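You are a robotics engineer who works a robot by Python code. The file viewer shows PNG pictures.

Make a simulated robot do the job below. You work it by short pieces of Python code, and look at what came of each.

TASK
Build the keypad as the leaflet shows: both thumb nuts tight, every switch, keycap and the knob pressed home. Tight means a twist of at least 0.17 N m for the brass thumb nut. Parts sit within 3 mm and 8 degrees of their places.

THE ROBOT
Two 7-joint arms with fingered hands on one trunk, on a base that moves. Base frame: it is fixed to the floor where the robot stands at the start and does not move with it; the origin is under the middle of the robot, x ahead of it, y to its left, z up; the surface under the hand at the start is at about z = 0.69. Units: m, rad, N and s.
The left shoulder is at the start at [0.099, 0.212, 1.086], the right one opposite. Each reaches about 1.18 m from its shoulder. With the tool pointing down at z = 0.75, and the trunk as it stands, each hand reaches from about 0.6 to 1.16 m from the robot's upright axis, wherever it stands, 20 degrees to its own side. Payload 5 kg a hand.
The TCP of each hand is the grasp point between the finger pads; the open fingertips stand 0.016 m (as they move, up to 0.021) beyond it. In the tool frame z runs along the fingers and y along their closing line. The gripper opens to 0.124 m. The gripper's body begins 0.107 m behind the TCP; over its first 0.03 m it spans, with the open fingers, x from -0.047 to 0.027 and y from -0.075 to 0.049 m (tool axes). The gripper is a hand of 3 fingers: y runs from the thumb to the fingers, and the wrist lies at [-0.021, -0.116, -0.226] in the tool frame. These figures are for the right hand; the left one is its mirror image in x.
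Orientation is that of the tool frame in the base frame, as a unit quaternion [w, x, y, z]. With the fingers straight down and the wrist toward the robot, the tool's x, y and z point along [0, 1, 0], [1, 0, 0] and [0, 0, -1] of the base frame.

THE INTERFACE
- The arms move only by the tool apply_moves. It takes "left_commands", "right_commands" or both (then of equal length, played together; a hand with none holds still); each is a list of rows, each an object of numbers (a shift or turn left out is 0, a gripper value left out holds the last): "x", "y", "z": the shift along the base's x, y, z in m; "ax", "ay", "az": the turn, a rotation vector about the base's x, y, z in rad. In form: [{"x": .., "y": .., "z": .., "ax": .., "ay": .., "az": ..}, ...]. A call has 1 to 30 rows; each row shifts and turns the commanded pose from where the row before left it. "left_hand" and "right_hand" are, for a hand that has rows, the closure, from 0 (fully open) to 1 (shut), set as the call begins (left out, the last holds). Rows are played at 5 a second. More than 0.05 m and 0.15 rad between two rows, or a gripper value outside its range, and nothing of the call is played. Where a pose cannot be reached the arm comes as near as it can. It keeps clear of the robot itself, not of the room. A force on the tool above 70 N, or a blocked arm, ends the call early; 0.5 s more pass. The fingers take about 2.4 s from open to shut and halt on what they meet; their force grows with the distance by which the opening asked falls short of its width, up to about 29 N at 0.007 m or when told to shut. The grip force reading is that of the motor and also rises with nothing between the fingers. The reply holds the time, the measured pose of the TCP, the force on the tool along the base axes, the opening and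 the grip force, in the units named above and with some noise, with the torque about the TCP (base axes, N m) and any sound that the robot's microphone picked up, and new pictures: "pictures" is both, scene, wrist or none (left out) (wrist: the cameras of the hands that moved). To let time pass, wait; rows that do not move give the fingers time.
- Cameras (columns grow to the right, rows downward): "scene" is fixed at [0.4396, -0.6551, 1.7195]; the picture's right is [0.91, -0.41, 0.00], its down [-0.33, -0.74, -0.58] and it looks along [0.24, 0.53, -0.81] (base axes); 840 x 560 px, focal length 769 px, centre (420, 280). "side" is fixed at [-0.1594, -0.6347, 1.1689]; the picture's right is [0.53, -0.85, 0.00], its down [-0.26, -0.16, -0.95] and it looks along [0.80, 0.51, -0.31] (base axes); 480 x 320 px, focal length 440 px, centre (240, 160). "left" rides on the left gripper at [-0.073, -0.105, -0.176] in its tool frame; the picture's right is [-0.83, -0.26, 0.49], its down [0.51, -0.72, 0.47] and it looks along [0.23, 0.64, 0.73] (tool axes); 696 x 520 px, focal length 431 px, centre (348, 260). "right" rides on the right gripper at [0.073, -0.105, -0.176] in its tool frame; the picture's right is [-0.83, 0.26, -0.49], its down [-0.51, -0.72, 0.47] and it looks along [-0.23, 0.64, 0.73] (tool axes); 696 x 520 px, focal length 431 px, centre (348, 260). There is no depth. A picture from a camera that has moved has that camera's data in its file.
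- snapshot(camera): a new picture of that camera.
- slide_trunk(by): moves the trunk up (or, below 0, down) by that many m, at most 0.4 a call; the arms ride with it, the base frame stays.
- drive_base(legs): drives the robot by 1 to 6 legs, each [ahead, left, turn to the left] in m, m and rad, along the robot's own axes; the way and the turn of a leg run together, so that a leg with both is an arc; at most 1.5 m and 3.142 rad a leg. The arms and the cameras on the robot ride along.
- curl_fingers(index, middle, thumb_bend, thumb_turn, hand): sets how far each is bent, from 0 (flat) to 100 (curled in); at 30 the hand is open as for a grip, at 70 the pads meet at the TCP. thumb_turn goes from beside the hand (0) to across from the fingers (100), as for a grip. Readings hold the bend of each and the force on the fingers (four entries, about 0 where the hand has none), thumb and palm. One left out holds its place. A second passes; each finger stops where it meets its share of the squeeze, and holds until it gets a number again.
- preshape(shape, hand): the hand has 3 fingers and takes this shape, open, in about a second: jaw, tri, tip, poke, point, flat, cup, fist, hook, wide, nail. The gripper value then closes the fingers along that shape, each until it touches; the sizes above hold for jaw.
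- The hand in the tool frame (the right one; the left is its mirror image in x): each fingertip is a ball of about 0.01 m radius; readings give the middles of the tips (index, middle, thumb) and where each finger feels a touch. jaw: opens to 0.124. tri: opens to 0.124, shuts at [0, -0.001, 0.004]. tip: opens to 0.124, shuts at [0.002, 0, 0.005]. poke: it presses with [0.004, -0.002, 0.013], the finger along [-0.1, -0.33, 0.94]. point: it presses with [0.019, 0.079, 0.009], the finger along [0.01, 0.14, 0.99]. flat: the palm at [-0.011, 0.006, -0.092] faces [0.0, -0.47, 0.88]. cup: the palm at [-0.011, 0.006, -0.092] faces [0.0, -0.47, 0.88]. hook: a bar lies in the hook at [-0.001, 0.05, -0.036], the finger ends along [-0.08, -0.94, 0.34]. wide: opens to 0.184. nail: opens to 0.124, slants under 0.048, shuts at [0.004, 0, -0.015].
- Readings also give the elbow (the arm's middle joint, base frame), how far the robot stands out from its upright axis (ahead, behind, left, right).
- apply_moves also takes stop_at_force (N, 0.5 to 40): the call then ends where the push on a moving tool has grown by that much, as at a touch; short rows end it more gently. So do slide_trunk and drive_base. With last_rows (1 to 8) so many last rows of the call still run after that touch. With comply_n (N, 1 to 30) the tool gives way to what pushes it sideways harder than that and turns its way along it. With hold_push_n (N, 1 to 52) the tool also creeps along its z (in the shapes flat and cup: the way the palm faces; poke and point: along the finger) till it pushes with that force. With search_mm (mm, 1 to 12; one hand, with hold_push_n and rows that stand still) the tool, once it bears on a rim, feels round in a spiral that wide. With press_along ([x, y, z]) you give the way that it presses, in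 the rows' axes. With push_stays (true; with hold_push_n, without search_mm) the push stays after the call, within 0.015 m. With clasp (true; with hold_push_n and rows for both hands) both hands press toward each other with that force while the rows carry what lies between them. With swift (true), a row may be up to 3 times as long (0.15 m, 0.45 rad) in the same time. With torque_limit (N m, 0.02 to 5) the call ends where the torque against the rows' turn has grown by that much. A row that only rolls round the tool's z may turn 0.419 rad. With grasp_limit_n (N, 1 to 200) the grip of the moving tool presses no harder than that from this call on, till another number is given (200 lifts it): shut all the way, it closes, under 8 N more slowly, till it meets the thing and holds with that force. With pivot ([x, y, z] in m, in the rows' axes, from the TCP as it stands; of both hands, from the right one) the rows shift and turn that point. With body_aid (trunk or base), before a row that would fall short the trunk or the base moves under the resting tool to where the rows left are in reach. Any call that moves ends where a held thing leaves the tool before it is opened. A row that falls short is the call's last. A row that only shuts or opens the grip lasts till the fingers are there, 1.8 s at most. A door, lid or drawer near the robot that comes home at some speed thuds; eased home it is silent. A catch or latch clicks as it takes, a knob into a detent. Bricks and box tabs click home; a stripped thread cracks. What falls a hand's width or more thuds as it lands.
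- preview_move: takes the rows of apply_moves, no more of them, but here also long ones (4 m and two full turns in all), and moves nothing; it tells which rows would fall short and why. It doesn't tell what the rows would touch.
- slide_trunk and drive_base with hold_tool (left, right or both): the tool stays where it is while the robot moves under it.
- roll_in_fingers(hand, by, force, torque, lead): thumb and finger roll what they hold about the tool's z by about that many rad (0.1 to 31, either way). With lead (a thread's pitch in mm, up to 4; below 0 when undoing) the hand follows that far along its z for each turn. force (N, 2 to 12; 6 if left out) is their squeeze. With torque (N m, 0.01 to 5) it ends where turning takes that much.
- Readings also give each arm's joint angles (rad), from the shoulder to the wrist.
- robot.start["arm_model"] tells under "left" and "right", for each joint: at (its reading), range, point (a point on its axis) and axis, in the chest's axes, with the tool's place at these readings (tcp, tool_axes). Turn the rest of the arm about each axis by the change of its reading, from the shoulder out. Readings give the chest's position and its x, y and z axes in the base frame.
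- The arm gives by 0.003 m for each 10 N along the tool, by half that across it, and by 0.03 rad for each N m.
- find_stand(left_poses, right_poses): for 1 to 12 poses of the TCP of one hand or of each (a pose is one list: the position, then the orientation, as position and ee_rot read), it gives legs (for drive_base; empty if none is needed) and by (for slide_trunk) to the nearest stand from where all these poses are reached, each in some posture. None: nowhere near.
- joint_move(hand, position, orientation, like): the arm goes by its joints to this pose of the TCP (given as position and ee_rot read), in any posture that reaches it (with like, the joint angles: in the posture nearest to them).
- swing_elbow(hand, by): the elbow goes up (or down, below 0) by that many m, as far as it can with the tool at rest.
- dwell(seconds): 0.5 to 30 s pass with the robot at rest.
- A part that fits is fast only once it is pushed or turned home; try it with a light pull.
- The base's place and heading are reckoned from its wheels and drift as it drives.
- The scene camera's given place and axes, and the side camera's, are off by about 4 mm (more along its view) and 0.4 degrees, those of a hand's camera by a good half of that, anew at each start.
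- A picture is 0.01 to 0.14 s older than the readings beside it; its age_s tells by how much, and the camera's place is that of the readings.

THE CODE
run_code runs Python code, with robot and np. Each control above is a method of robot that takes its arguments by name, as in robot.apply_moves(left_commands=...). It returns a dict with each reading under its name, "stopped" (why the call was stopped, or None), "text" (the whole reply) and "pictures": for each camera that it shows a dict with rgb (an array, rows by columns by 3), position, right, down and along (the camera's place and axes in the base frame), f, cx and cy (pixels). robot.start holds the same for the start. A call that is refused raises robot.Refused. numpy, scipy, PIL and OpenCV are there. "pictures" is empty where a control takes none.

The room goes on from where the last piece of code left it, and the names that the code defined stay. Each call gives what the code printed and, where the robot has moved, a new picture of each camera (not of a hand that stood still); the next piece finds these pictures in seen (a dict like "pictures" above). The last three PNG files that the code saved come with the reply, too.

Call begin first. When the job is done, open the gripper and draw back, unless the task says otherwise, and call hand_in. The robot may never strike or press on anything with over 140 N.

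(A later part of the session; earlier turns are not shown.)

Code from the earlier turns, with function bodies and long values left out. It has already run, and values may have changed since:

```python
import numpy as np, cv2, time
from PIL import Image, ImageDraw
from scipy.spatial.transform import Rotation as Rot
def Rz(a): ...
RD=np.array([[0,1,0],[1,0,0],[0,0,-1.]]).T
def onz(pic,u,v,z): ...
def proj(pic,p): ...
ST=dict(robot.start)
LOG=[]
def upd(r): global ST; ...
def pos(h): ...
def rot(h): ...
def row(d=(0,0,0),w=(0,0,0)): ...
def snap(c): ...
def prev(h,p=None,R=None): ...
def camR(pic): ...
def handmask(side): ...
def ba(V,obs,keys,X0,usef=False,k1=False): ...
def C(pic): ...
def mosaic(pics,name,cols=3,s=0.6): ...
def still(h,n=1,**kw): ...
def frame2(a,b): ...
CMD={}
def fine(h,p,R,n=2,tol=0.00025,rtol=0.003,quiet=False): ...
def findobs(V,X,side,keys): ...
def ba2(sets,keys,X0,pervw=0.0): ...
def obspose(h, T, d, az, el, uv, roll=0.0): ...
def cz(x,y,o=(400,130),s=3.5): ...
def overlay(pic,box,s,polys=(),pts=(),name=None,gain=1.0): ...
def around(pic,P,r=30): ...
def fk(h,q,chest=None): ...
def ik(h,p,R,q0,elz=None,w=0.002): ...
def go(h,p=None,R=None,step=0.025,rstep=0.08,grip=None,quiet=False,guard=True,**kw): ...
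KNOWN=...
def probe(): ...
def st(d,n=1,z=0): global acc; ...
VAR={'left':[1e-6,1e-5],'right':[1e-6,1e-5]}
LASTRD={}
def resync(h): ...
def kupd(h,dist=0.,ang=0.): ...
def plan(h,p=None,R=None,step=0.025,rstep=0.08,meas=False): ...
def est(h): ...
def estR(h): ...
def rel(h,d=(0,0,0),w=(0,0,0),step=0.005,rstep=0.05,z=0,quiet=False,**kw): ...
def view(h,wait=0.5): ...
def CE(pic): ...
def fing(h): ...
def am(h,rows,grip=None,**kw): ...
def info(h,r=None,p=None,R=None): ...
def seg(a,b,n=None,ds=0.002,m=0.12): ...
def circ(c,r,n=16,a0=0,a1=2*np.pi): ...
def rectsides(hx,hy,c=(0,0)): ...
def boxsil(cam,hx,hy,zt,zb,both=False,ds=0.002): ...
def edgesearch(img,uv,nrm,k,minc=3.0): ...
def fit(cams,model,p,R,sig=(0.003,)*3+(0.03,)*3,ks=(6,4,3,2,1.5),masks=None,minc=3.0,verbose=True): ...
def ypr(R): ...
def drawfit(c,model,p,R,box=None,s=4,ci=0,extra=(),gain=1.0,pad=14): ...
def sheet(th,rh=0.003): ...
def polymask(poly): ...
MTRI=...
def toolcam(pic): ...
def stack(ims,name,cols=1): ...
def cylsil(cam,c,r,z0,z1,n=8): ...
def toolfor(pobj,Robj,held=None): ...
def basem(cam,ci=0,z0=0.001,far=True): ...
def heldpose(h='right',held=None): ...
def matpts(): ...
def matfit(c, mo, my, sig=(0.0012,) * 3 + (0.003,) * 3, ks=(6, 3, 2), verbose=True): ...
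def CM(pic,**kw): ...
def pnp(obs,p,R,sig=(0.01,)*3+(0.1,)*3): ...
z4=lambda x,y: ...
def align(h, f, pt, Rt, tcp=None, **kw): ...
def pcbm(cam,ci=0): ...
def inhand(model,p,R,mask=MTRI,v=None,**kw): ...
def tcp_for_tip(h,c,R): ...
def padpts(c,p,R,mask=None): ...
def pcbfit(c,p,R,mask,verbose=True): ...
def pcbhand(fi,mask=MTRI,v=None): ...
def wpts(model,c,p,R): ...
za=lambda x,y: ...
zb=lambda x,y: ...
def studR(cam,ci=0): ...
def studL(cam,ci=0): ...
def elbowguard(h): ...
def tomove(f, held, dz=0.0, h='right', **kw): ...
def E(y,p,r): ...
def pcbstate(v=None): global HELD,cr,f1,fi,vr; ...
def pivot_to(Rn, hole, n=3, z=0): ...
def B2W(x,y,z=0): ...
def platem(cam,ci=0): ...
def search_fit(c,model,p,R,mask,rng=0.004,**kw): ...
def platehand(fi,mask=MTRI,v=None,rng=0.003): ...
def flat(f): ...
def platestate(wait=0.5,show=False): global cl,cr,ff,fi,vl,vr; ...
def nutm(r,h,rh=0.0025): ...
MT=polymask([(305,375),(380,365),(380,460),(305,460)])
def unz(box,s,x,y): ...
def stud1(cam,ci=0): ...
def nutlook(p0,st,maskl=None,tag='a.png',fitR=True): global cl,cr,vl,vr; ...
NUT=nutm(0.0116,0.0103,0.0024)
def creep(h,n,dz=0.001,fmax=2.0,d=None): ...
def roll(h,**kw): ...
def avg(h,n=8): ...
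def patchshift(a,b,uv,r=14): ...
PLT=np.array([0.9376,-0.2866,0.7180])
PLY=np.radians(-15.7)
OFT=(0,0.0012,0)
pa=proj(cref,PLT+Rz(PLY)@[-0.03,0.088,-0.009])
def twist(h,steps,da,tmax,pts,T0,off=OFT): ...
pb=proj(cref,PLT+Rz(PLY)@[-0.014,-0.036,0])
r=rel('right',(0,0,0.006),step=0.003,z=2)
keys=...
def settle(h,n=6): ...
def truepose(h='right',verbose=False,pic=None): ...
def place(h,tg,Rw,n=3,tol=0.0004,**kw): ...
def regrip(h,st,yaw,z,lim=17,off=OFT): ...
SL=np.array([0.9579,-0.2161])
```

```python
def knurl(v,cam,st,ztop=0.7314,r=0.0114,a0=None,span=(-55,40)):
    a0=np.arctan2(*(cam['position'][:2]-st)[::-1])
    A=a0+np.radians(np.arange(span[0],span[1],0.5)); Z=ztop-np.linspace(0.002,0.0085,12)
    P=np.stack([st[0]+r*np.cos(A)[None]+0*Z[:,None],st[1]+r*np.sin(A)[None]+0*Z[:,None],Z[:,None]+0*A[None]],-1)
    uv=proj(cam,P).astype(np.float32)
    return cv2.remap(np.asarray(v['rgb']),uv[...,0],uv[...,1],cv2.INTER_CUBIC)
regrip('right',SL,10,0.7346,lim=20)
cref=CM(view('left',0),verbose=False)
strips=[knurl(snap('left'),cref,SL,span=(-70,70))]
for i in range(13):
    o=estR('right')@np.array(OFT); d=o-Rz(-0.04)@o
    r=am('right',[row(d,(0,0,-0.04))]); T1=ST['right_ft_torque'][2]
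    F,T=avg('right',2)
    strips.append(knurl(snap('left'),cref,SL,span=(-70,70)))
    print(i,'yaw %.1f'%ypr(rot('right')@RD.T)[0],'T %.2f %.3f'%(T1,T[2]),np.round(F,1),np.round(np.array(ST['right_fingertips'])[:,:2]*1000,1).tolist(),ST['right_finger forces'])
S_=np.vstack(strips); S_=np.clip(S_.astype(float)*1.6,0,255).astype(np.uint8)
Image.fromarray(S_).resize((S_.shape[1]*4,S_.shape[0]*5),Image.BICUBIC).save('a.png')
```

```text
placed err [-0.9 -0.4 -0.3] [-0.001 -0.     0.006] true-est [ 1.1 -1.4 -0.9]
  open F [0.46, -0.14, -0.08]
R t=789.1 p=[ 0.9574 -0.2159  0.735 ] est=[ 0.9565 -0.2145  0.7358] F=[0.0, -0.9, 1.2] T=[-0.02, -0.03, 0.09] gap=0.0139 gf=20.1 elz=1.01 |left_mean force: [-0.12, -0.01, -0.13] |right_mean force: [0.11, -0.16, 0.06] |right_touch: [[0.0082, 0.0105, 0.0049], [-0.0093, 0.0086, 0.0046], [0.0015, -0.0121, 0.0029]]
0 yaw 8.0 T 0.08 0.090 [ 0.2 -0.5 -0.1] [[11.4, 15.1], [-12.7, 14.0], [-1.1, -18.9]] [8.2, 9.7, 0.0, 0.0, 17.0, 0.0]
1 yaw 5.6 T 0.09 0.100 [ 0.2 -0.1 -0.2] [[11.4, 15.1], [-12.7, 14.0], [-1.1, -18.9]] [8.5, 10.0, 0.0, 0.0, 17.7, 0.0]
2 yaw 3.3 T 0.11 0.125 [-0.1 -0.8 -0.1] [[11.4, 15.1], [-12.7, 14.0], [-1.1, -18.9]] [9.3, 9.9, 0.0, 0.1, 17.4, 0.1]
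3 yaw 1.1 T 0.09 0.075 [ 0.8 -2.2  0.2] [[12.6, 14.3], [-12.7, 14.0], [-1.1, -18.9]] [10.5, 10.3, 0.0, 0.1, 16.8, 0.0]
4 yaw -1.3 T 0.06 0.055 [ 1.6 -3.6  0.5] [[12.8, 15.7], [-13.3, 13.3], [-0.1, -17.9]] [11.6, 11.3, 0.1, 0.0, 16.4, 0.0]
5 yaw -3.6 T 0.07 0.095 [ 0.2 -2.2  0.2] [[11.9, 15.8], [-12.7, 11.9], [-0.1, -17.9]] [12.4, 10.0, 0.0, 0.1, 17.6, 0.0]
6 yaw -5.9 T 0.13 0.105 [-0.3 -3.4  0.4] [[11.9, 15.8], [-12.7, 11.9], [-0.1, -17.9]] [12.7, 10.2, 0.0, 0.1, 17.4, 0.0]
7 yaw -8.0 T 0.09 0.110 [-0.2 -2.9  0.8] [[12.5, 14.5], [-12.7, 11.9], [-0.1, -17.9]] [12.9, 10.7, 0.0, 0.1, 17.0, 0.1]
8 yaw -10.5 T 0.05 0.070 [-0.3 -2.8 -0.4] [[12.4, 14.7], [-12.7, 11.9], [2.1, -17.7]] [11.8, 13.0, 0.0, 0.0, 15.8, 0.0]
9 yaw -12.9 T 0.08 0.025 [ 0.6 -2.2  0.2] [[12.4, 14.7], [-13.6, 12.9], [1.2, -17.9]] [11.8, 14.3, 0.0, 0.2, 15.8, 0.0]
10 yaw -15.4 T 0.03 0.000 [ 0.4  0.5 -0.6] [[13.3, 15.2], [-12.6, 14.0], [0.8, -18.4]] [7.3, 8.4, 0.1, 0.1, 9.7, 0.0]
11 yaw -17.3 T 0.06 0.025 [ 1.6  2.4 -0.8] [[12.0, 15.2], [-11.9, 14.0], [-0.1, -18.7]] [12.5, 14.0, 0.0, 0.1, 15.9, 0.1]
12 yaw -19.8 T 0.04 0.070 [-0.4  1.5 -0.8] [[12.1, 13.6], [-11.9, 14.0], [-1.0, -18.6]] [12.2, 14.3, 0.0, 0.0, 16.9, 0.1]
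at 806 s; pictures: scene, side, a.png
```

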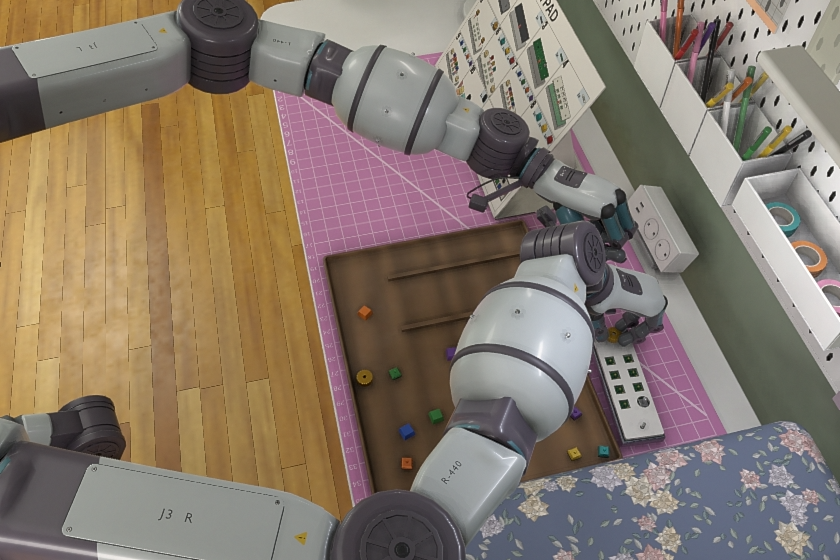

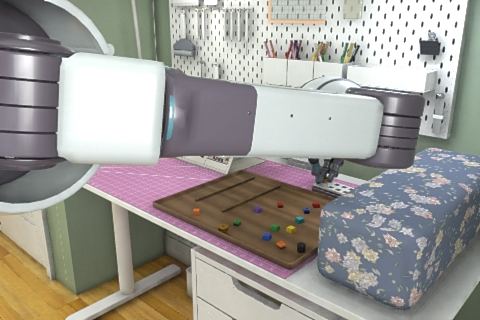

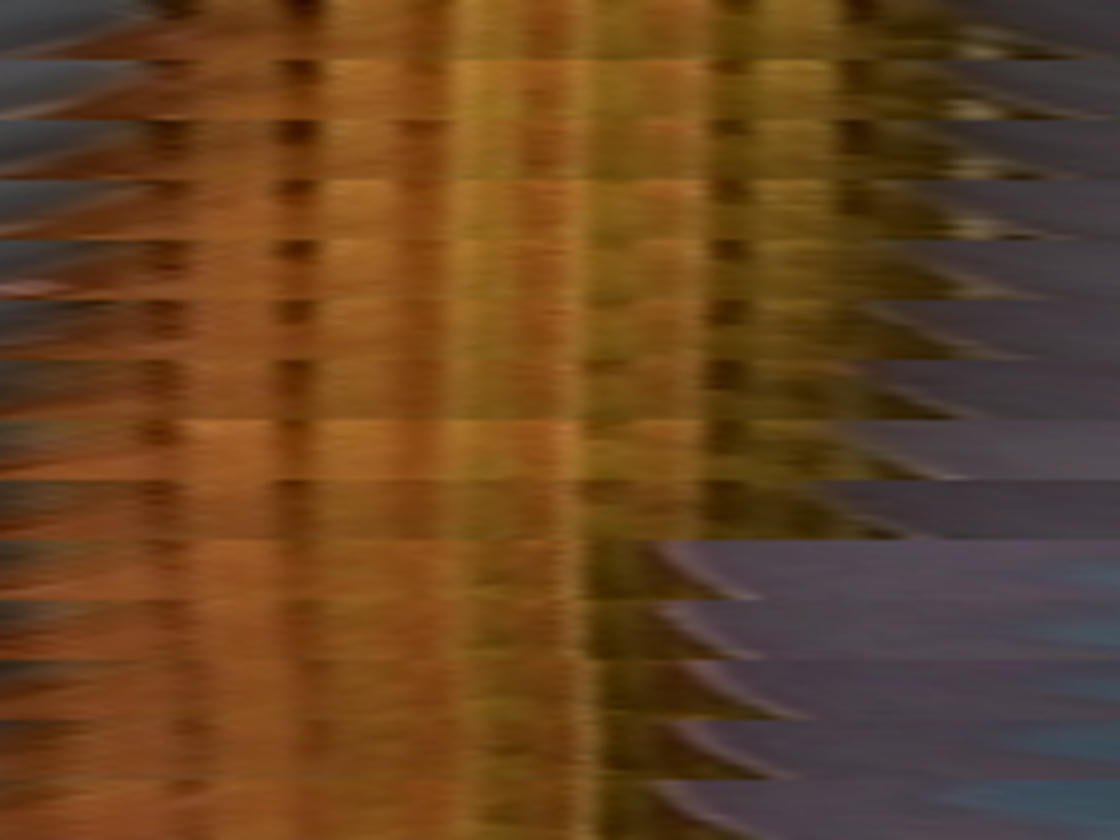

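```python
regrip('right',SL,10,0.7346,lim=200)
fing('right')
strips=[knurl(snap('left'),cref,SL,span=(-70,70))]
o=estR('right')@np.array(OFT); d=o-Rz(-0.1)@o
r=am('right',[row(d,(0,0,-0.1))]*5,torque_limit=0.22); info('right',r); print('yaw %.1f'%ypr(rot('right')@RD.T)[0]); fing('right')
strips.append(knurl(snap('left'),cref,SL,span=(-70,70)))
print(avg('right',4))
strips.append(knurl(snap('left'),cref,SL,span=(-70,70)))
r=still('right',4,grip=0.74); info('right',r)
strips.append(knurl(snap('left'),cref,SL,span=(-70,70)))
def showstrips(strips,name='a.png'):
    S_=np.vstack(strips); S_=np.clip(S_.astype(float)*1.6,0,255).astype(np.uint8)
    Image.fromarray(S_).resize((S_.shape[1]*4,S_.shape[0]*5),Image.BICUBIC).save(name)
showstrips(strips)
```

```text
placed err [ 0.5 -0.1 -0.6] [-0.001 -0.004 -0.   ] true-est [-0.4 -1.2 -0.6]
  open F [0.06, -0.16, 0.13]
R t=816.8 p=[ 0.955  -0.2135  0.7349] est=[ 0.9563 -0.2148  0.7356] F=[-1.3, 1.7, -0.9] T=[0.01, 0.0, 0.11] gap=0.0128 gf=29.1 elz=1.02 |left_mean force: [-0.23, -0.18, -0.02] |right_mean force: [0.06, 1.02, 0.08] |right_touch: [[0.0069, 0.0103, 0.0054], [-0.0103, 0.0099, 0.0038], [0.0018, -0.0097, 0.0033]]
  tips [[0.013, 0.0123, 0.0053], [-0.0126, 0.0163, 0.0035], [-0.0007, -0.0169, 0.0031]] forces [14.0, 13.7, 0.0, 0.0, 24.2, 0.0] gap 0.0128 gf 29.1
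R t=818.3 p=[ 0.9563 -0.2139  0.7352] est=[ 0.9563 -0.2141  0.7355] F=[1.2, 4.7, 0.3] T=[0.01, 0.01, 0.19] gap=0.0121 gf=29.4 elz=1.01 |right_touch: [[0.0074, 0.0099, 0.0046], [-0.0099, 0.0115, 0.0044], [0.0, -0.0094, 0.0045]]
yaw -18.4
  tips [[0.0126, 0.0126, 0.0055], [-0.0124, 0.0173, 0.0049], [-0.0023, -0.0171, 0.0024]] forces [18.1, 17.2, 0.1, 0.0, 25.2, 0.1] gap 0.0121 gf 29.4
(array([1.55 , 3.875, 0.1  ]), array([ 0.02  , -0.01  ,  0.2275]))
R t=822.5 p=[ 0.9564 -0.2137  0.7353] est=[ 0.9563 -0.214   0.7354] F=[-0.1, -0.3, 1.5] T=[-0.01, -0.02, 0.02] gap=0.0345 gf=0.1 elz=1.01 |left_mean force: [-0.01, 0.06, 0.16] |right_mean force: [0.22, 0.44, 0.27]
at 822 s; pictures: scene, right, side, a.png
```

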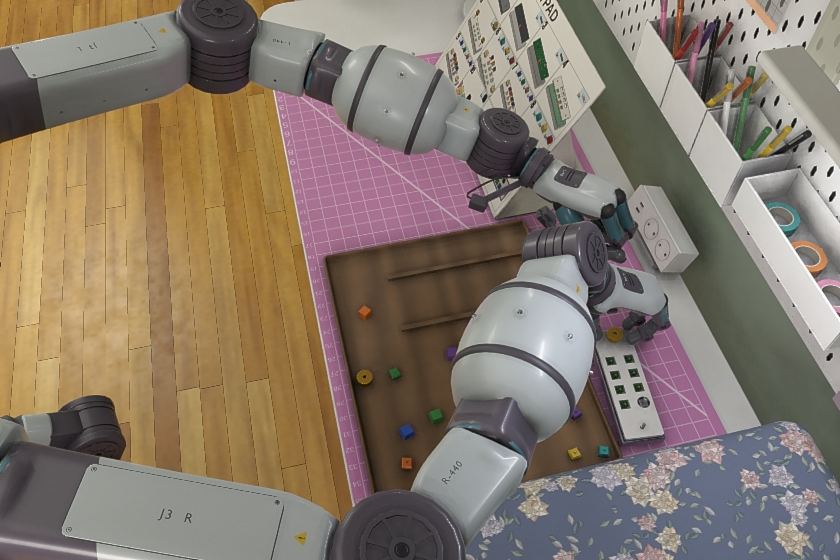

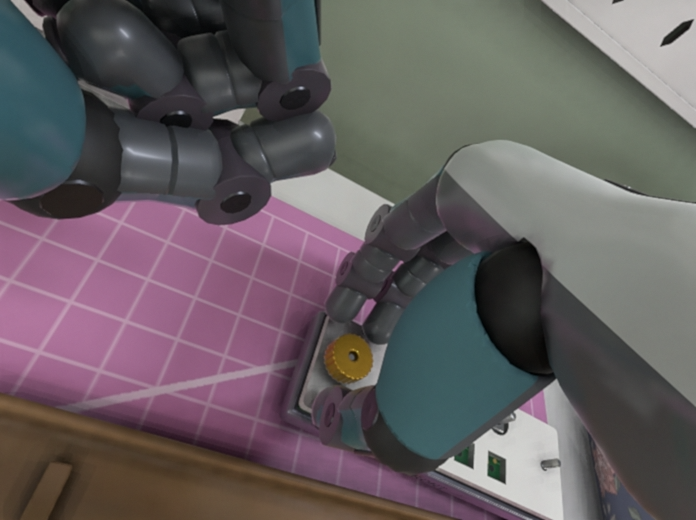

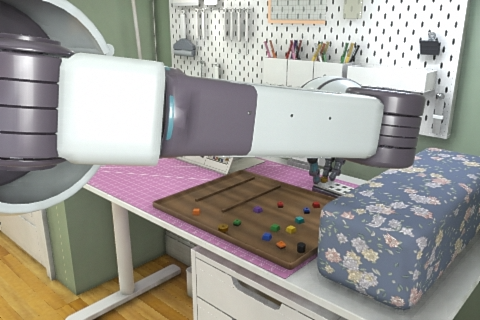

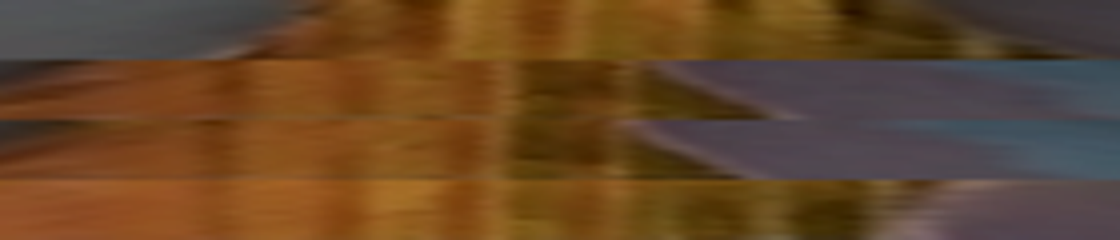

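```python
def finetwist(h,st,n,da,tmax,ztop=0.7314):
    strips=[knurl(snap('left'),cref,st,ztop,span=(-70,70))]
    F,T=avg(h,3); print('start T %.3f'%T[2],np.round(F,1))
    for i in range(n):
        o=estR(h)@np.array(OFT); d=o-Rz(-da)@o
        d[:2]+=np.clip(F[:2]*0.0001,-0.0005,0.0005)*(np.linalg.norm(F[:2])>2)
        r=am(h,[row(d,(0,0,-da))]); T1=ST[h+'_ft_torque'][2]
        ex=[(k,r[k]) for k in r if k not in KNOWN and 'touch' not in k and 'mean' not in k]
        F,T=avg(h,3); Tz=(3*T[2]+T1)/4-np.cross(o,F)[2]
        strips.append(knurl(snap('left'),cref,st,ztop,span=(-70,70)))
        print(i,'yaw %.1f'%ypr(rot(h)@RD.T)[0],'T %.3f'%Tz,np.round(F,1),ST[h+'_finger_gap'],ex)
        if Tz>tmax or F[2]>4 or r['stopped']: break
    showstrips(strips)
f=nutlook(np.array([*SL,0.731]),SL,maskl=np.zeros((520,696),bool),tag='b.png'); SL=f['p'][:2].copy()
regrip('right',SL,10,0.7346,lim=200)
finetwist('right',SL,8,0.05,0.25)
r=still('right',4,grip=0.74); info('right',r)
```

```text
fit p [ 0.9591 -0.2165  0.7315] ypr [ 0.01 -1.44 -0.78] dx [  1.2  -0.4   0.5 -13.5 -25.2  -0. ] inl 76/90 med 0.24 sd [ 0.17  0.2   0.21 12.75 13.7   0.01]
  off stud mm [ 1.24 -0.41] in tool [-0.0015  0.0035  0.0039]
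  placed err [0.3 0.3 0.4] [ 0.005  0.001 -0.003] true-est [ 0.  -2.2 -1.2]
  open F [0.25, 0.21, 0.11]
R t=832.4 p=[ 0.9574 -0.215   0.7352] est=[ 0.9575 -0.2148  0.7353] F=[-1.4, -0.5, -0.2] T=[0.0, -0.03, -0.04] gap=0.0097 gf=29.5 elz=1.01 |left_mean force: [-0.06, 0.02, -0.07] |right_mean force: [0.03, -0.16, 0.16] |right_touch: [[0.0091, 0.009, 0.0041], [-0.0073, 0.0093, 0.0043], [-0.0003, -0.0099, 0.0036]]
start T -0.043 [-1.7 -0.5 -0. ]
0 yaw 7.2 T 0.006 [-4.1 -1.3 -0.6] 0.0094 []
1 yaw 4.5 T 0.028 [-0.8 -0.2  0.4] 0.0094 []
2 yaw 1.6 T 0.079 [-0.9  0.4 -0.2] 0.0092 []
3 yaw -1.3 T 0.134 [-0.2  0.6  0.4] 0.0092 []
4 yaw -3.9 T 0.197 [-2.7 -1.2 -0.3] 0.0089 []
5 yaw -7.0 T 0.228 [ 3.1 -1.   0.6] 0.0083 []
6 yaw -9.6 T 0.218 [ 1.3 -0.6  0.2] 0.0083 []
7 yaw -12.6 T 0.228 [ 3.4 -1.3 -0.2] 0.0092 []
R t=846.8 p=[ 0.9554 -0.2145  0.7358] est=[ 0.9569 -0.2146  0.7351] F=[0.3, -0.1, -0.6] T=[-0.01, 0.01, -0.01] gap=0.0302 gf=0.0 elz=1.01 |left_mean force: [0.03, -0.18, 0.06] |right_mean force: [1.16, -0.17, 0.07]
at 847 s; pictures: scene, right, side, b.png, a.png
```

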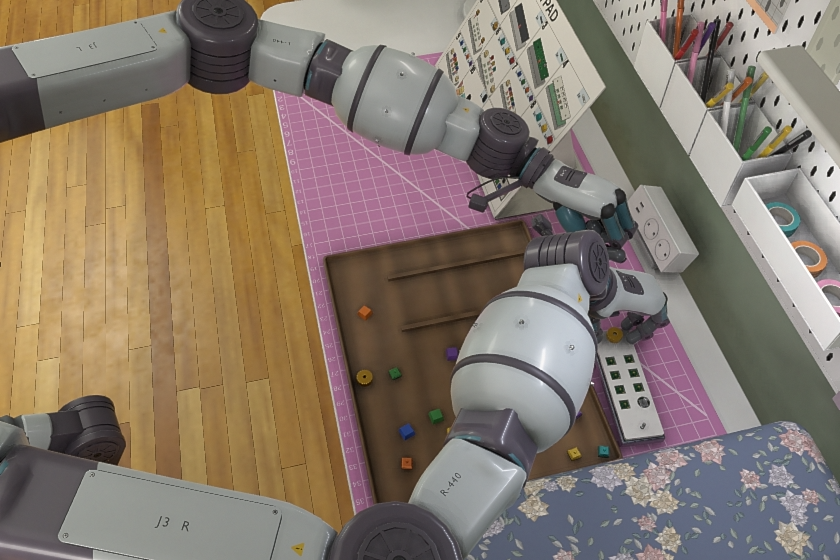

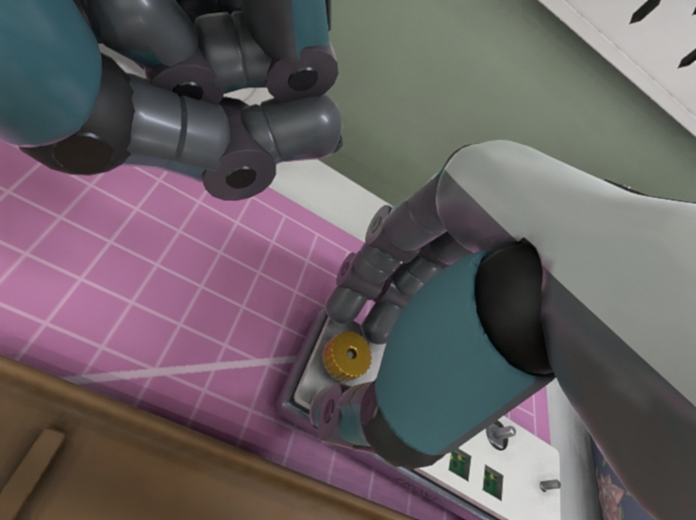

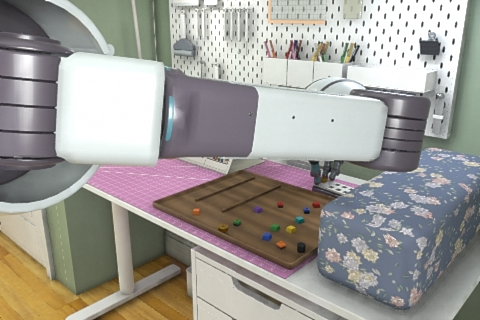

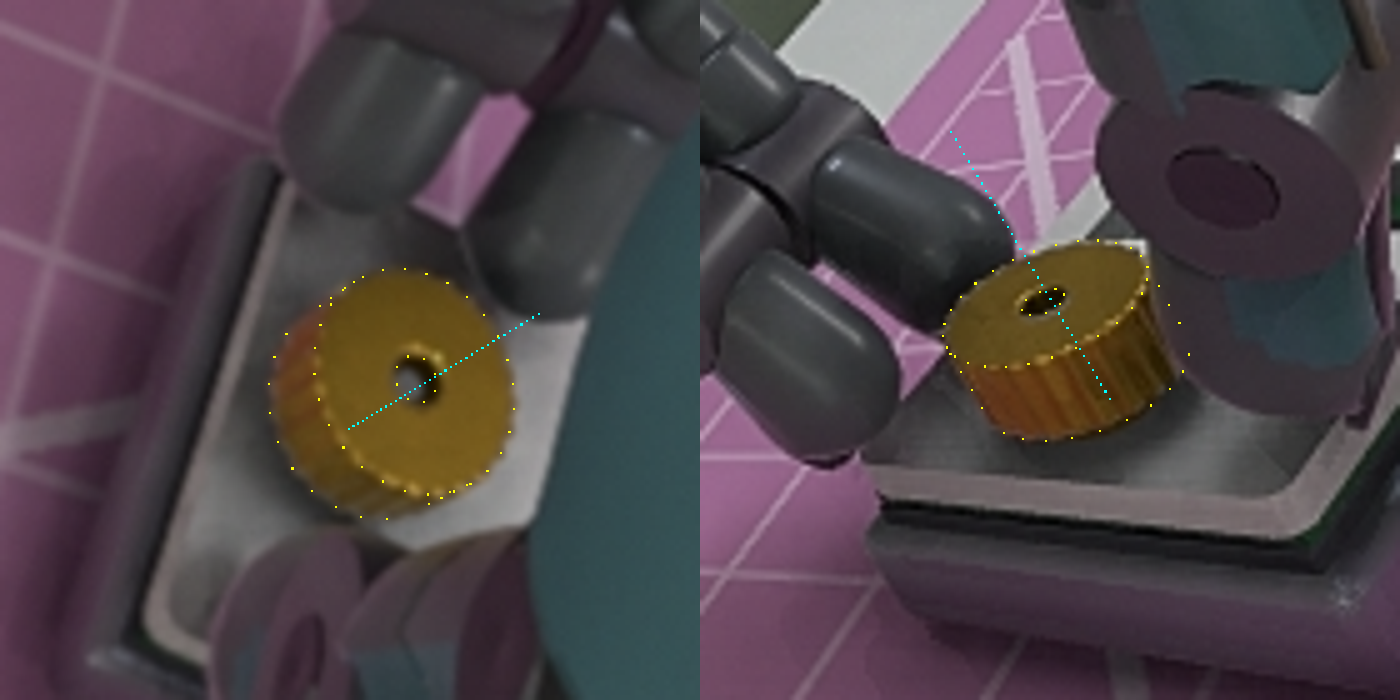

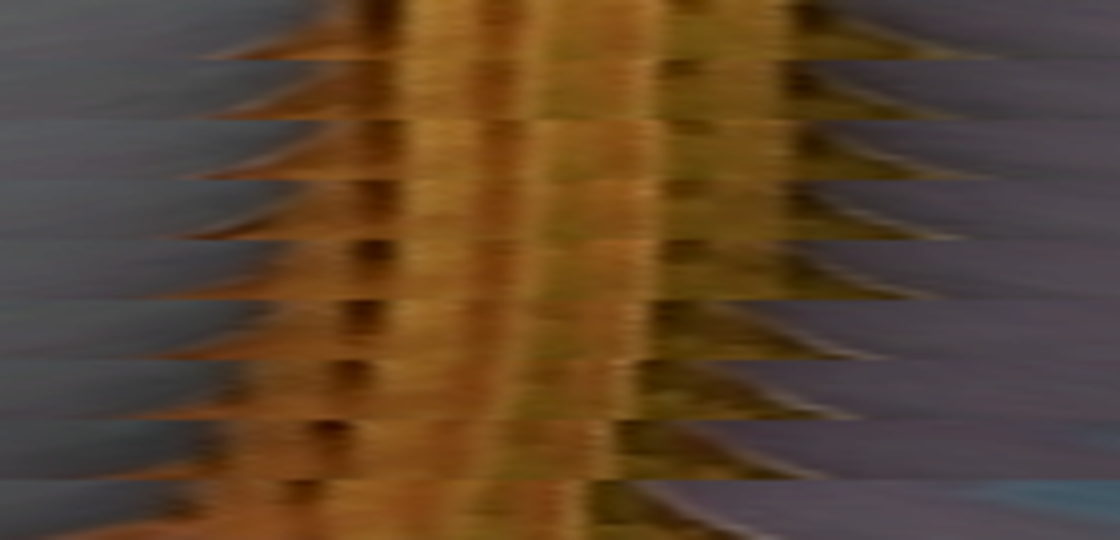

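```python
r=rel('right',(0,0,0.05),step=0.01)
go('right',(0.80,-0.22,0.80),Rz(np.radians(10))@RD,quiet=True)
upd(robot.preshape(shape='tip',hand='right')); still('right',1,grip=0.70,grasp_limit_n=8)
R80=Rz(np.radians(78))@RD
prev('right',(0.59,-0.121,0.76),R80)
```

```text
R t=848.2 p=[ 0.9579 -0.2123  0.7874] est=[ 0.9572 -0.214   0.7857] F=[0.3, -0.8, -0.5] T=[-0.02, -0.01, -0.01] gap=0.0302 gf=0.0 elz=1.03
every row is in reach
right fingertips at the last pose, as now bent (base frame): [[0.594, -0.095, 0.754], [0.601, -0.128, 0.816], [0.583, -0.15, 0.756]]
at 854 s; pictures: scene, right, side
```

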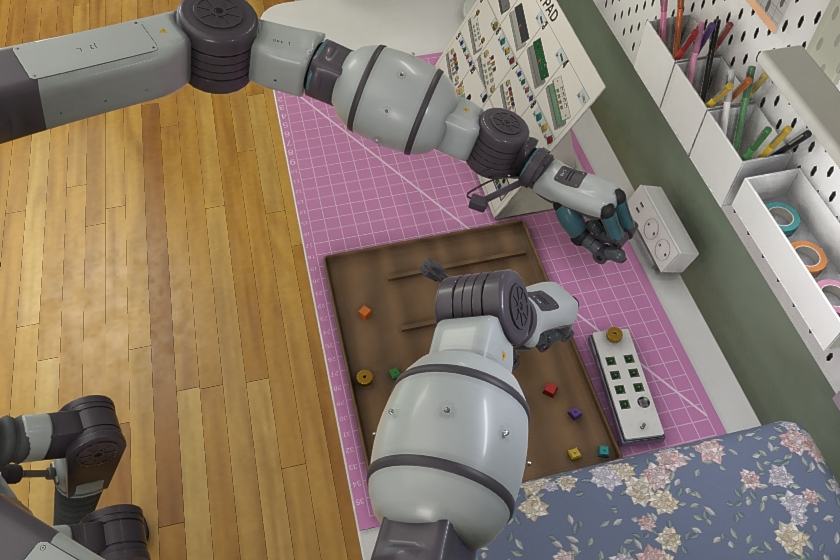

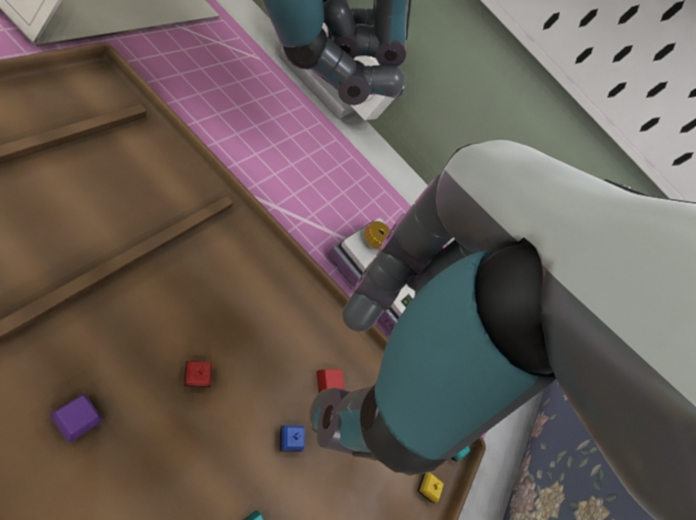

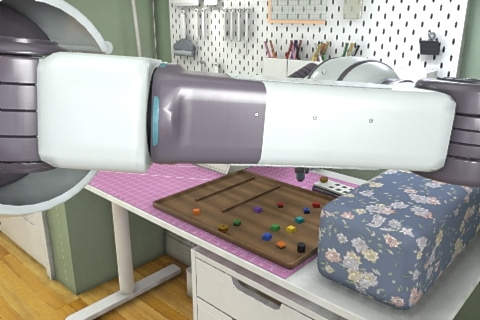

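```python
go('right',(0.70,-0.16,0.79),Rz(np.radians(45))@RD)
go('right',(0.59,-0.121,0.765),R80)
vr=view('right'); c=CM(vr)
print(onz(c,*proj(c,[0.5896,-0.1206,0.7095]),0.7095),proj(c,[0.5896,-0.1206,0.7095]))
print(ST['right_joint angles'],ST['right_elbow'])
```

```text
R t=856.1 p=[ 0.7003 -0.1611  0.7911] est=[ 0.6998 -0.1604  0.7908] F=[-0.5, 1.5, 0.3] T=[-0.02, -0.03, -0.01] gap=0.0394 gf=0.1 elz=1.05 eR=[-0.005, -0.002, -0.003]
R t=858.4 p=[ 0.5902 -0.1228  0.7614] est=[ 0.5906 -0.1222  0.7622] F=[-0.4, 0.7, -0.3] T=[0.06, 0.01, 0.01] gap=0.0394 gf=0.1 elz=1.03 eR=[0.003, 0.006, 0.001]
  mat x [-0.5 -0.4 -1.3 -0.9  2.4 -1.2] n 40 med 0.07 sd [0.9  1.05 0.92 1.41 2.25 1.34]
[ 0.5896 -0.1206  0.7095] [309.9331 381.4   ]
[2.0, 1.072, -1.559, 2.159, 1.611, -0.869, -0.351] [0.3558, -0.6128, 1.0311]
at 859 s; pictures: scene, right, side
```

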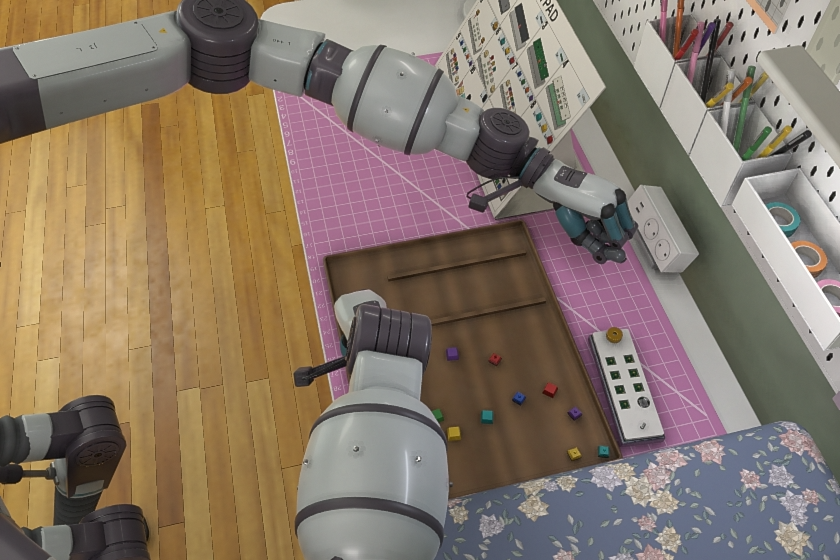

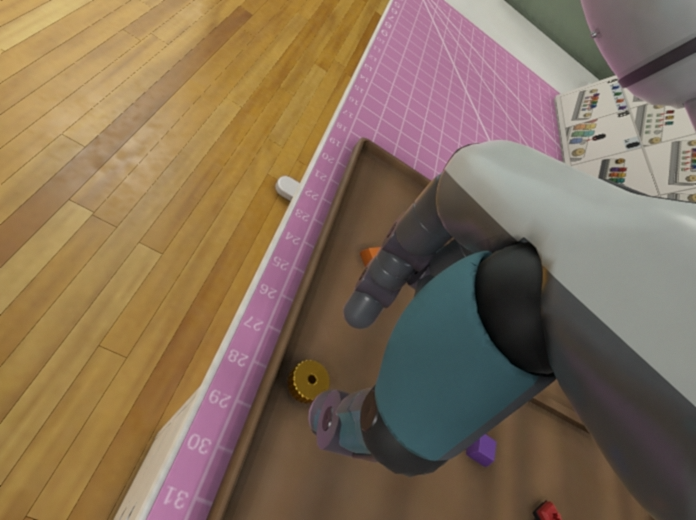

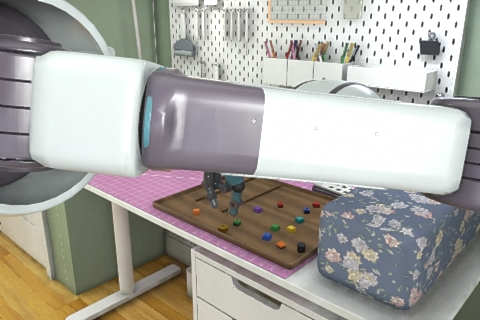

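```python
MTO=polymask([(305,392),(380,385),(380,460),(305,460)])
def fitnut1(p0,mask=MTO):
    global vr,c
    vr=view('right'); c=CE(vr)
    return fit([c],NUT,p0,np.eye(3),sig=(0.003,0.003,1e-5,1e-5,1e-5,1e-5),masks=[mask],ks=(5,3,2,1.5))
pn=onz(CE(vr),311.5,379,0.7095); print(pn)
PC=np.array([0.001,-0.0008,0])
for z in (0.735,0.722,0.7145):
    tg=pn-R80@PC
    r=go('right',(tg[0],tg[1],z),R80,step=0.005,stop_at_force=3)
    if r['stopped']: break
    f=fitnut1(pn); pn=f['p']; print('nut in tool',estR('right').T@(f['p']-est('right')))
im=drawfit(c,NUT,f['p'],f['R'],box=(270,270,420,440),s=6); im.save('a.png')
```

```text
[ 0.5928 -0.1193  0.7095]
R t=860.5 p=[ 0.592  -0.1188  0.7345] est=[ 0.5932 -0.1187  0.7348] F=[0.0, 0.5, 0.2] T=[-0.02, -0.01, 0.0] gap=0.0394 gf=0.1 elz=1.02 eR=[-0.004, -0.002, -0.005]
  fit p [ 0.5915 -0.1198  0.7095] ypr [ 0. -0.  0.] dx [-1.3 -0.5  0.   0.  -0.   0. ] inl 32/41 med 0.32 sd [0.14 0.16 0.01 0.01 0.01 0.01]
nut in tool [ 0.0015 -0.0014  0.0253]
R t=862.0 p=[ 0.5917 -0.1179  0.7244] est=[ 0.5924 -0.1189  0.7227] F=[-0.2, 0.4, 1.0] T=[0.01, -0.02, 0.01] gap=0.0394 gf=0.1 elz=1.02 eR=[-0.002, -0.002, -0.005]
  fit p [ 0.5909 -0.1201  0.7095] ypr [ 0. -0.  0.] dx [-0.6 -0.3  0.   0.  -0.   0. ] inl 43/50 med 0.31 sd [0.12 0.13 0.01 0.01 0.01 0.01]
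nut in tool [ 0.0012 -0.0015  0.0132]
R t=863.6 p=[ 0.5919 -0.1192  0.7146] est=[ 0.592  -0.1194  0.7145] F=[0.1, -0.4, -0.2] T=[0.01, -0.01, -0.03] gap=0.0394 gf=0.1 elz=1.01 eR=[-0.002, -0.002, -0.005]
  fit p [ 0.5915 -0.1191  0.7095] ypr [-0. -0.  0.] dx [ 0.6  1.   0.   0.  -0.  -0. ] inl 41/54 med 0.21 sd [0.12 0.11 0.01 0.01 0.01 0.01]
nut in tool [0.0006 0.0002 0.005 ]
at 864 s; pictures: scene, right, side, a.png
```

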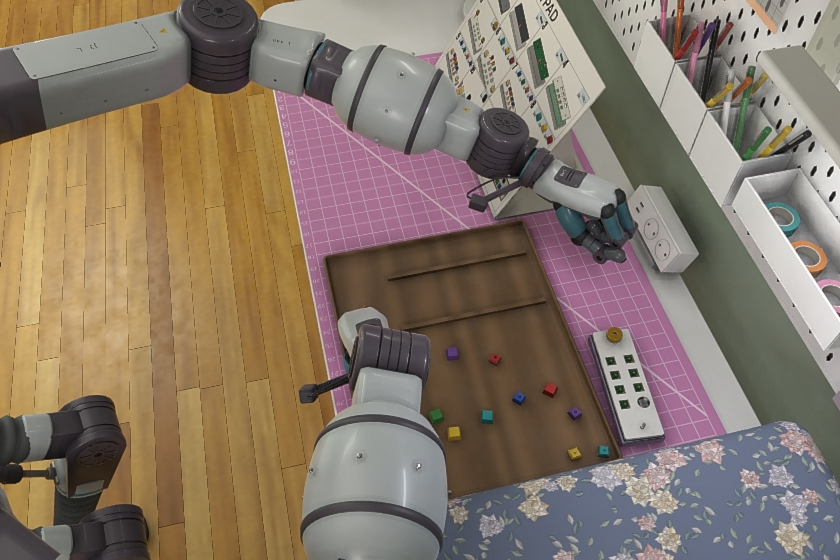

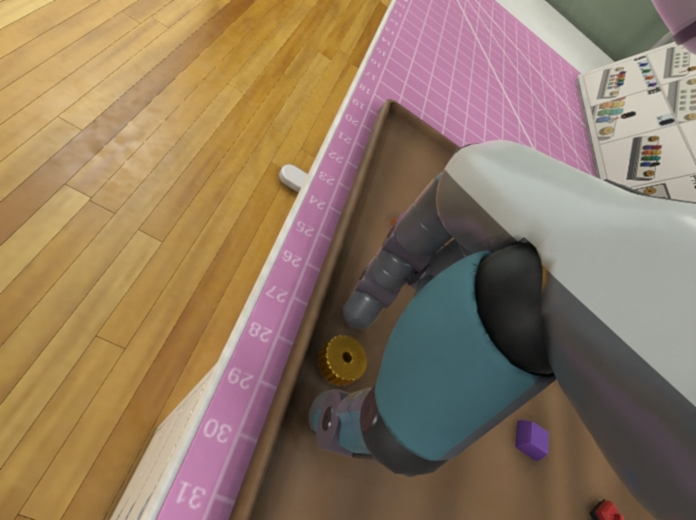

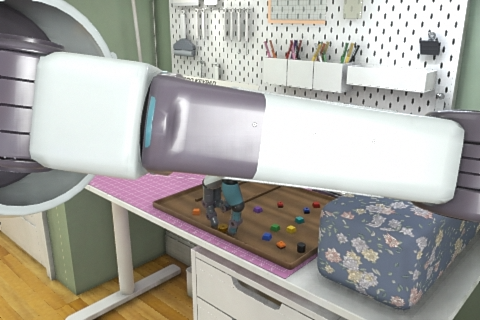

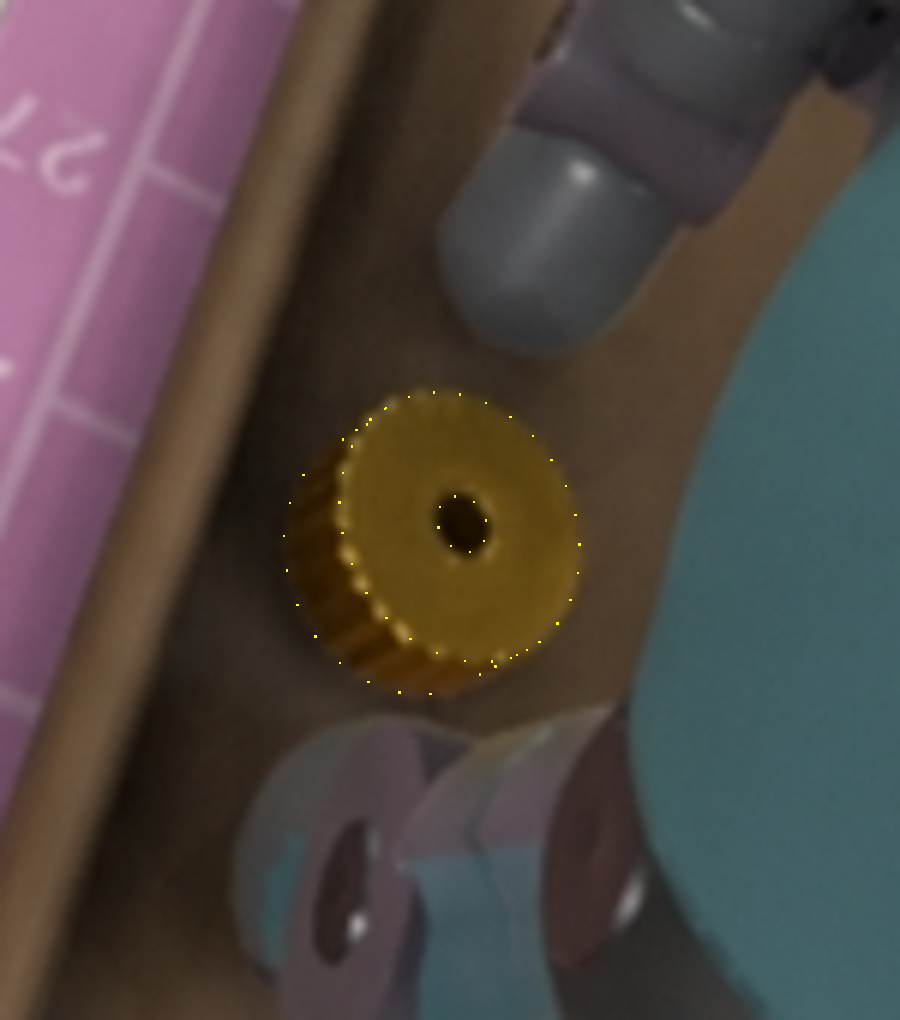

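```python
r=rel('right',R80@np.array([-0.0003,0.0003,0.001]),z=3)
if ST['right_mean force'][2]<1: r=rel('right',(0,0,-0.0008),z=3)
r=still('right',6,grip=1.0,grasp_limit_n=8); info('right',r); fing('right')
r=rel('right',(0,0,0.025),step=0.005); fing('right')
vr2=view('right'); c2=toolcam(vr2)
f2=fit([c2],NUT,(0.001,0,0.0032),estR('right').T,sig=(0.002,0.002,0.0003,0.03,0.03,1e-5),masks=[MT])
drawfit(c2,NUT,f2['p'],f2['R'],box=(280,280,420,420),s=5).save('a.png')
```

```text
R t=865.0 p=[ 0.5919 -0.1192  0.7145] est=[ 0.5924 -0.1192  0.7135] F=[-0.3, 1.6, -0.5] T=[0.0, -0.03, -0.01] gap=0.0394 gf=0.0 elz=1.01 |left_mean force: [0.04, 0.11, -0.07] |right_mean force: [0.21, 0.04, -0.13]
R t=865.9 p=[ 0.5926 -0.1192  0.7142] est=[ 0.5924 -0.1192  0.7131] F=[0.3, -0.5, 1.0] T=[-0.04, 0.02, 0.0] gap=0.0394 gf=0.2 elz=1.01 |left_mean force: [0.13, -0.02, -0.1] |right_mean force: [0.09, 0.14, 0.29]
R t=868.6 p=[ 0.5926 -0.1192  0.7145] est=[ 0.5924 -0.1192  0.7133] F=[-0.4, 0.2, 1.0] T=[0.01, 0.01, -0.01] gap=0.0161 gf=8.2 elz=1.01 |left_mean force: [0.24, 0.14, 0.05] |right_mean force: [-0.21, 0.07, 0.3] |right_touch: [[0.0021, 0.0113, 0.0049], None, [-0.0004, -0.011, 0.0041]]
  tips [[0.002, 0.0183, 0.005], [-0.0126, -0.004, -0.0703], [0.0003, -0.0197, 0.0049]] forces [7.2, 0.0, 0.1, 0.1, 7.5, 0.0] gap 0.0161 gf 8.2
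R t=870.1 p=[ 0.5927 -0.1188  0.7388] est=[ 0.5925 -0.1191  0.7384] F=[-0.4, 0.7, 0.3] T=[-0.05, -0.01, 0.01] gap=0.0160 gf=8.0 elz=1.02 |right_touch: [[0.0017, 0.0116, 0.0045], None, [-0.0003, -0.0107, 0.0042]]
  tips [[0.002, 0.0183, 0.005], [-0.013, -0.0036, -0.0707], [-0.0003, -0.0188, 0.0037]] forces [7.2, 0.0, 0.0, 0.0, 7.1, 0.0] gap 0.016 gf 8.0
  fit p [ 0.0007 -0.0006  0.0032] ypr [167.81   0.46 179.99] dx [-0.3 -0.6  0.  -0.3 -9.9  0. ] inl 27/36 med 0.53 sd [ 0.19  0.27  0.3  23.45 21.84  0.01]
at 871 s; pictures: scene, right, side, a.png
```

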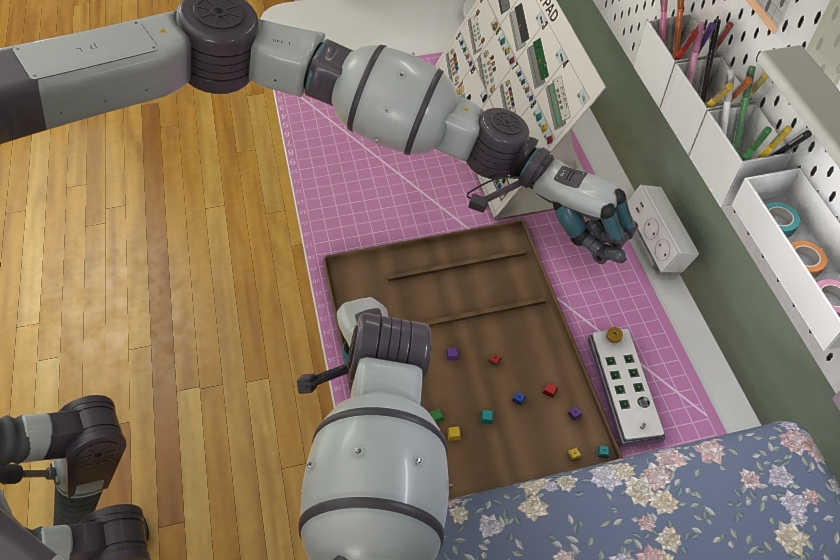

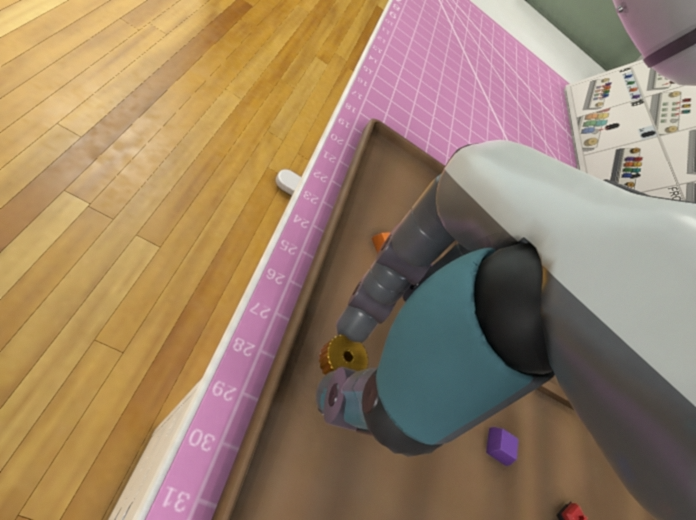

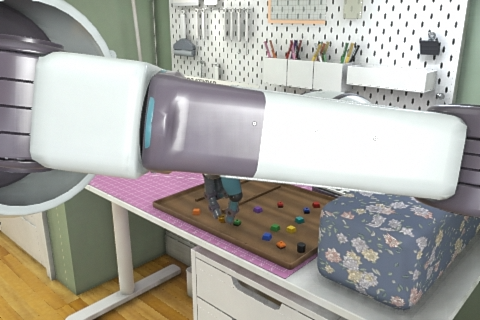

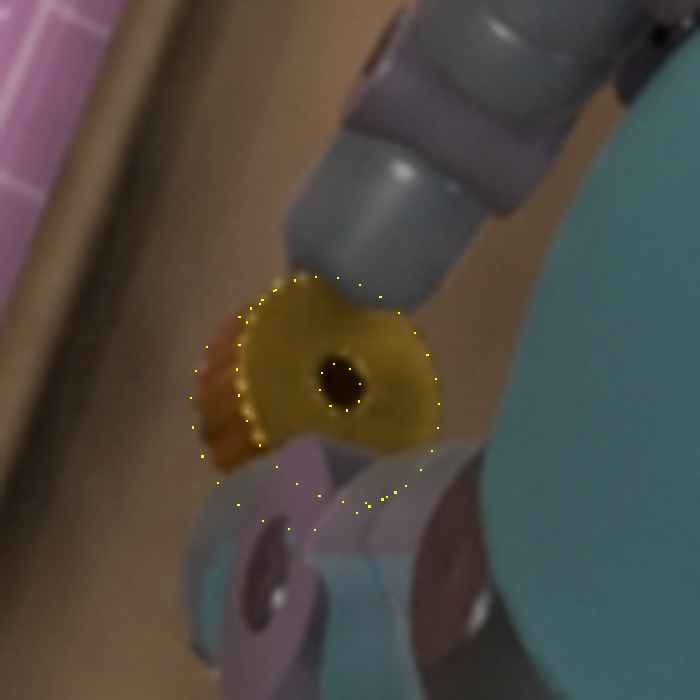

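```python
NT=f2['p'].copy()
go('right',(0.66,-0.17,0.785),Rz(np.radians(55))@RD,quiet=True)
Rw=Rz(np.radians(-12))@RD
go('right',(0.80,-0.29,0.785),Rw,quiet=True)
go('right',(0.89,-0.355,0.775),Rw,step=0.015); fing('right')
SR=np.array([0.9185,-0.3585])
OBSR=obspose('left',np.array([*SR,0.728]),0.275,np.radians(-62),np.radians(28),(560,330))
go('left',OBSR[0],OBSR[1],step=0.02)
vr=view('right'); vl=view('left',0); cr=CM(vr); cl=CM(vl)
fp=fit([cr,cl],platem,PLT+[0.001,0,0],Rz(PLY-0.008),sig=(0.002,0.002,0.001,0.005,0.005,0.02),masks=[MTRI,None],ks=(5,4,3,2,1.5))
ps=fp['p']+fp['R']@[0,-0.074,0]
fs_=fit([cr,cl],stud1,ps,np.eye(3),sig=(0.002,0.002,1e-5,1e-5,1e-5,1e-5),masks=[MTRI,None],ks=(3,2,1.5)); print(ps)
stack([drawfit(cr,platem,fp['p'],fp['R'],s=3),drawfit(cl,platem,fp['p'],fp['R'],s=3,extra=[wpts(stud1,cl,fs_['p'],fs_['R'])])],'a.png',2)
```

```text
R t=878.3 p=[ 0.8907 -0.3521  0.7762] est=[ 0.8904 -0.3533  0.7757] F=[-0.7, 0.3, -0.3] T=[-0.01, 0.0, 0.0] gap=0.0160 gf=8.0 elz=1.04 eR=[0.003, -0.0, -0.0] |right_touch: [[0.0022, 0.011, 0.0047], None, [0.0001, -0.0106, 0.0035]]
  tips [[0.002, 0.0183, 0.005], [-0.013, -0.0036, -0.0707], [-0.0003, -0.0188, 0.0037]] forces [7.2, 0.0, 0.0, 0.0, 7.2, 0.0] gap 0.016 gf 8.0
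yaw,pitch [-56.6086 -41.2667] cam [ 0.8045 -0.1441  0.8571] tcp [ 0.9728 -0.2668  0.7948] wrist [ 0.8603 -0.058   0.8881]
L t=880.3 p=[ 0.9717 -0.2671  0.7957] est=[ 0.9721 -0.267   0.7954] F=[-0.7, -0.1, 0.1] T=[0.03, 0.02, -0.04] gap=0.0000 gf=0.0 elz=0.99 eR=[0.0, 0.001, 0.002] |right_touch: [[0.0019, 0.0113, 0.0054], None, [0.0016, -0.0113, 0.0038]]
  mat x [-0.2 -2.5  0.4 -0.4  0.4 -1.1] n 113 med 0.17 sd [0.48 0.47 0.4  1.31 1.87 0.86]
  mat x [-0.5 -1.2 -0.1 -1.  -0.3 -1.2] n 65 med 0.11 sd [0.71 0.57 0.71 1.53 2.05 1.95]
  fit p [ 0.9379 -0.2881  0.7172] ypr [-16.58  -0.44  -0.21] dx [-0.7 -1.5 -0.8 -5.7 -6.4 -7.4] inl 513/577 med 0.18 sd [0.07 0.07 0.08 1.57 1.61 1.35]
  fit p [ 0.9167 -0.3583  0.7175] ypr [ 0. -0.  0.] dx [-0.1  0.7  0.   0.  -0.   0. ] inl 28/32 med 0.16 sd [0.34 0.48 0.01 0.01 0.01 0.01]
[ 0.9168 -0.3591  0.7175]
at 881 s; pictures: scene, right, left, side, a.png
```

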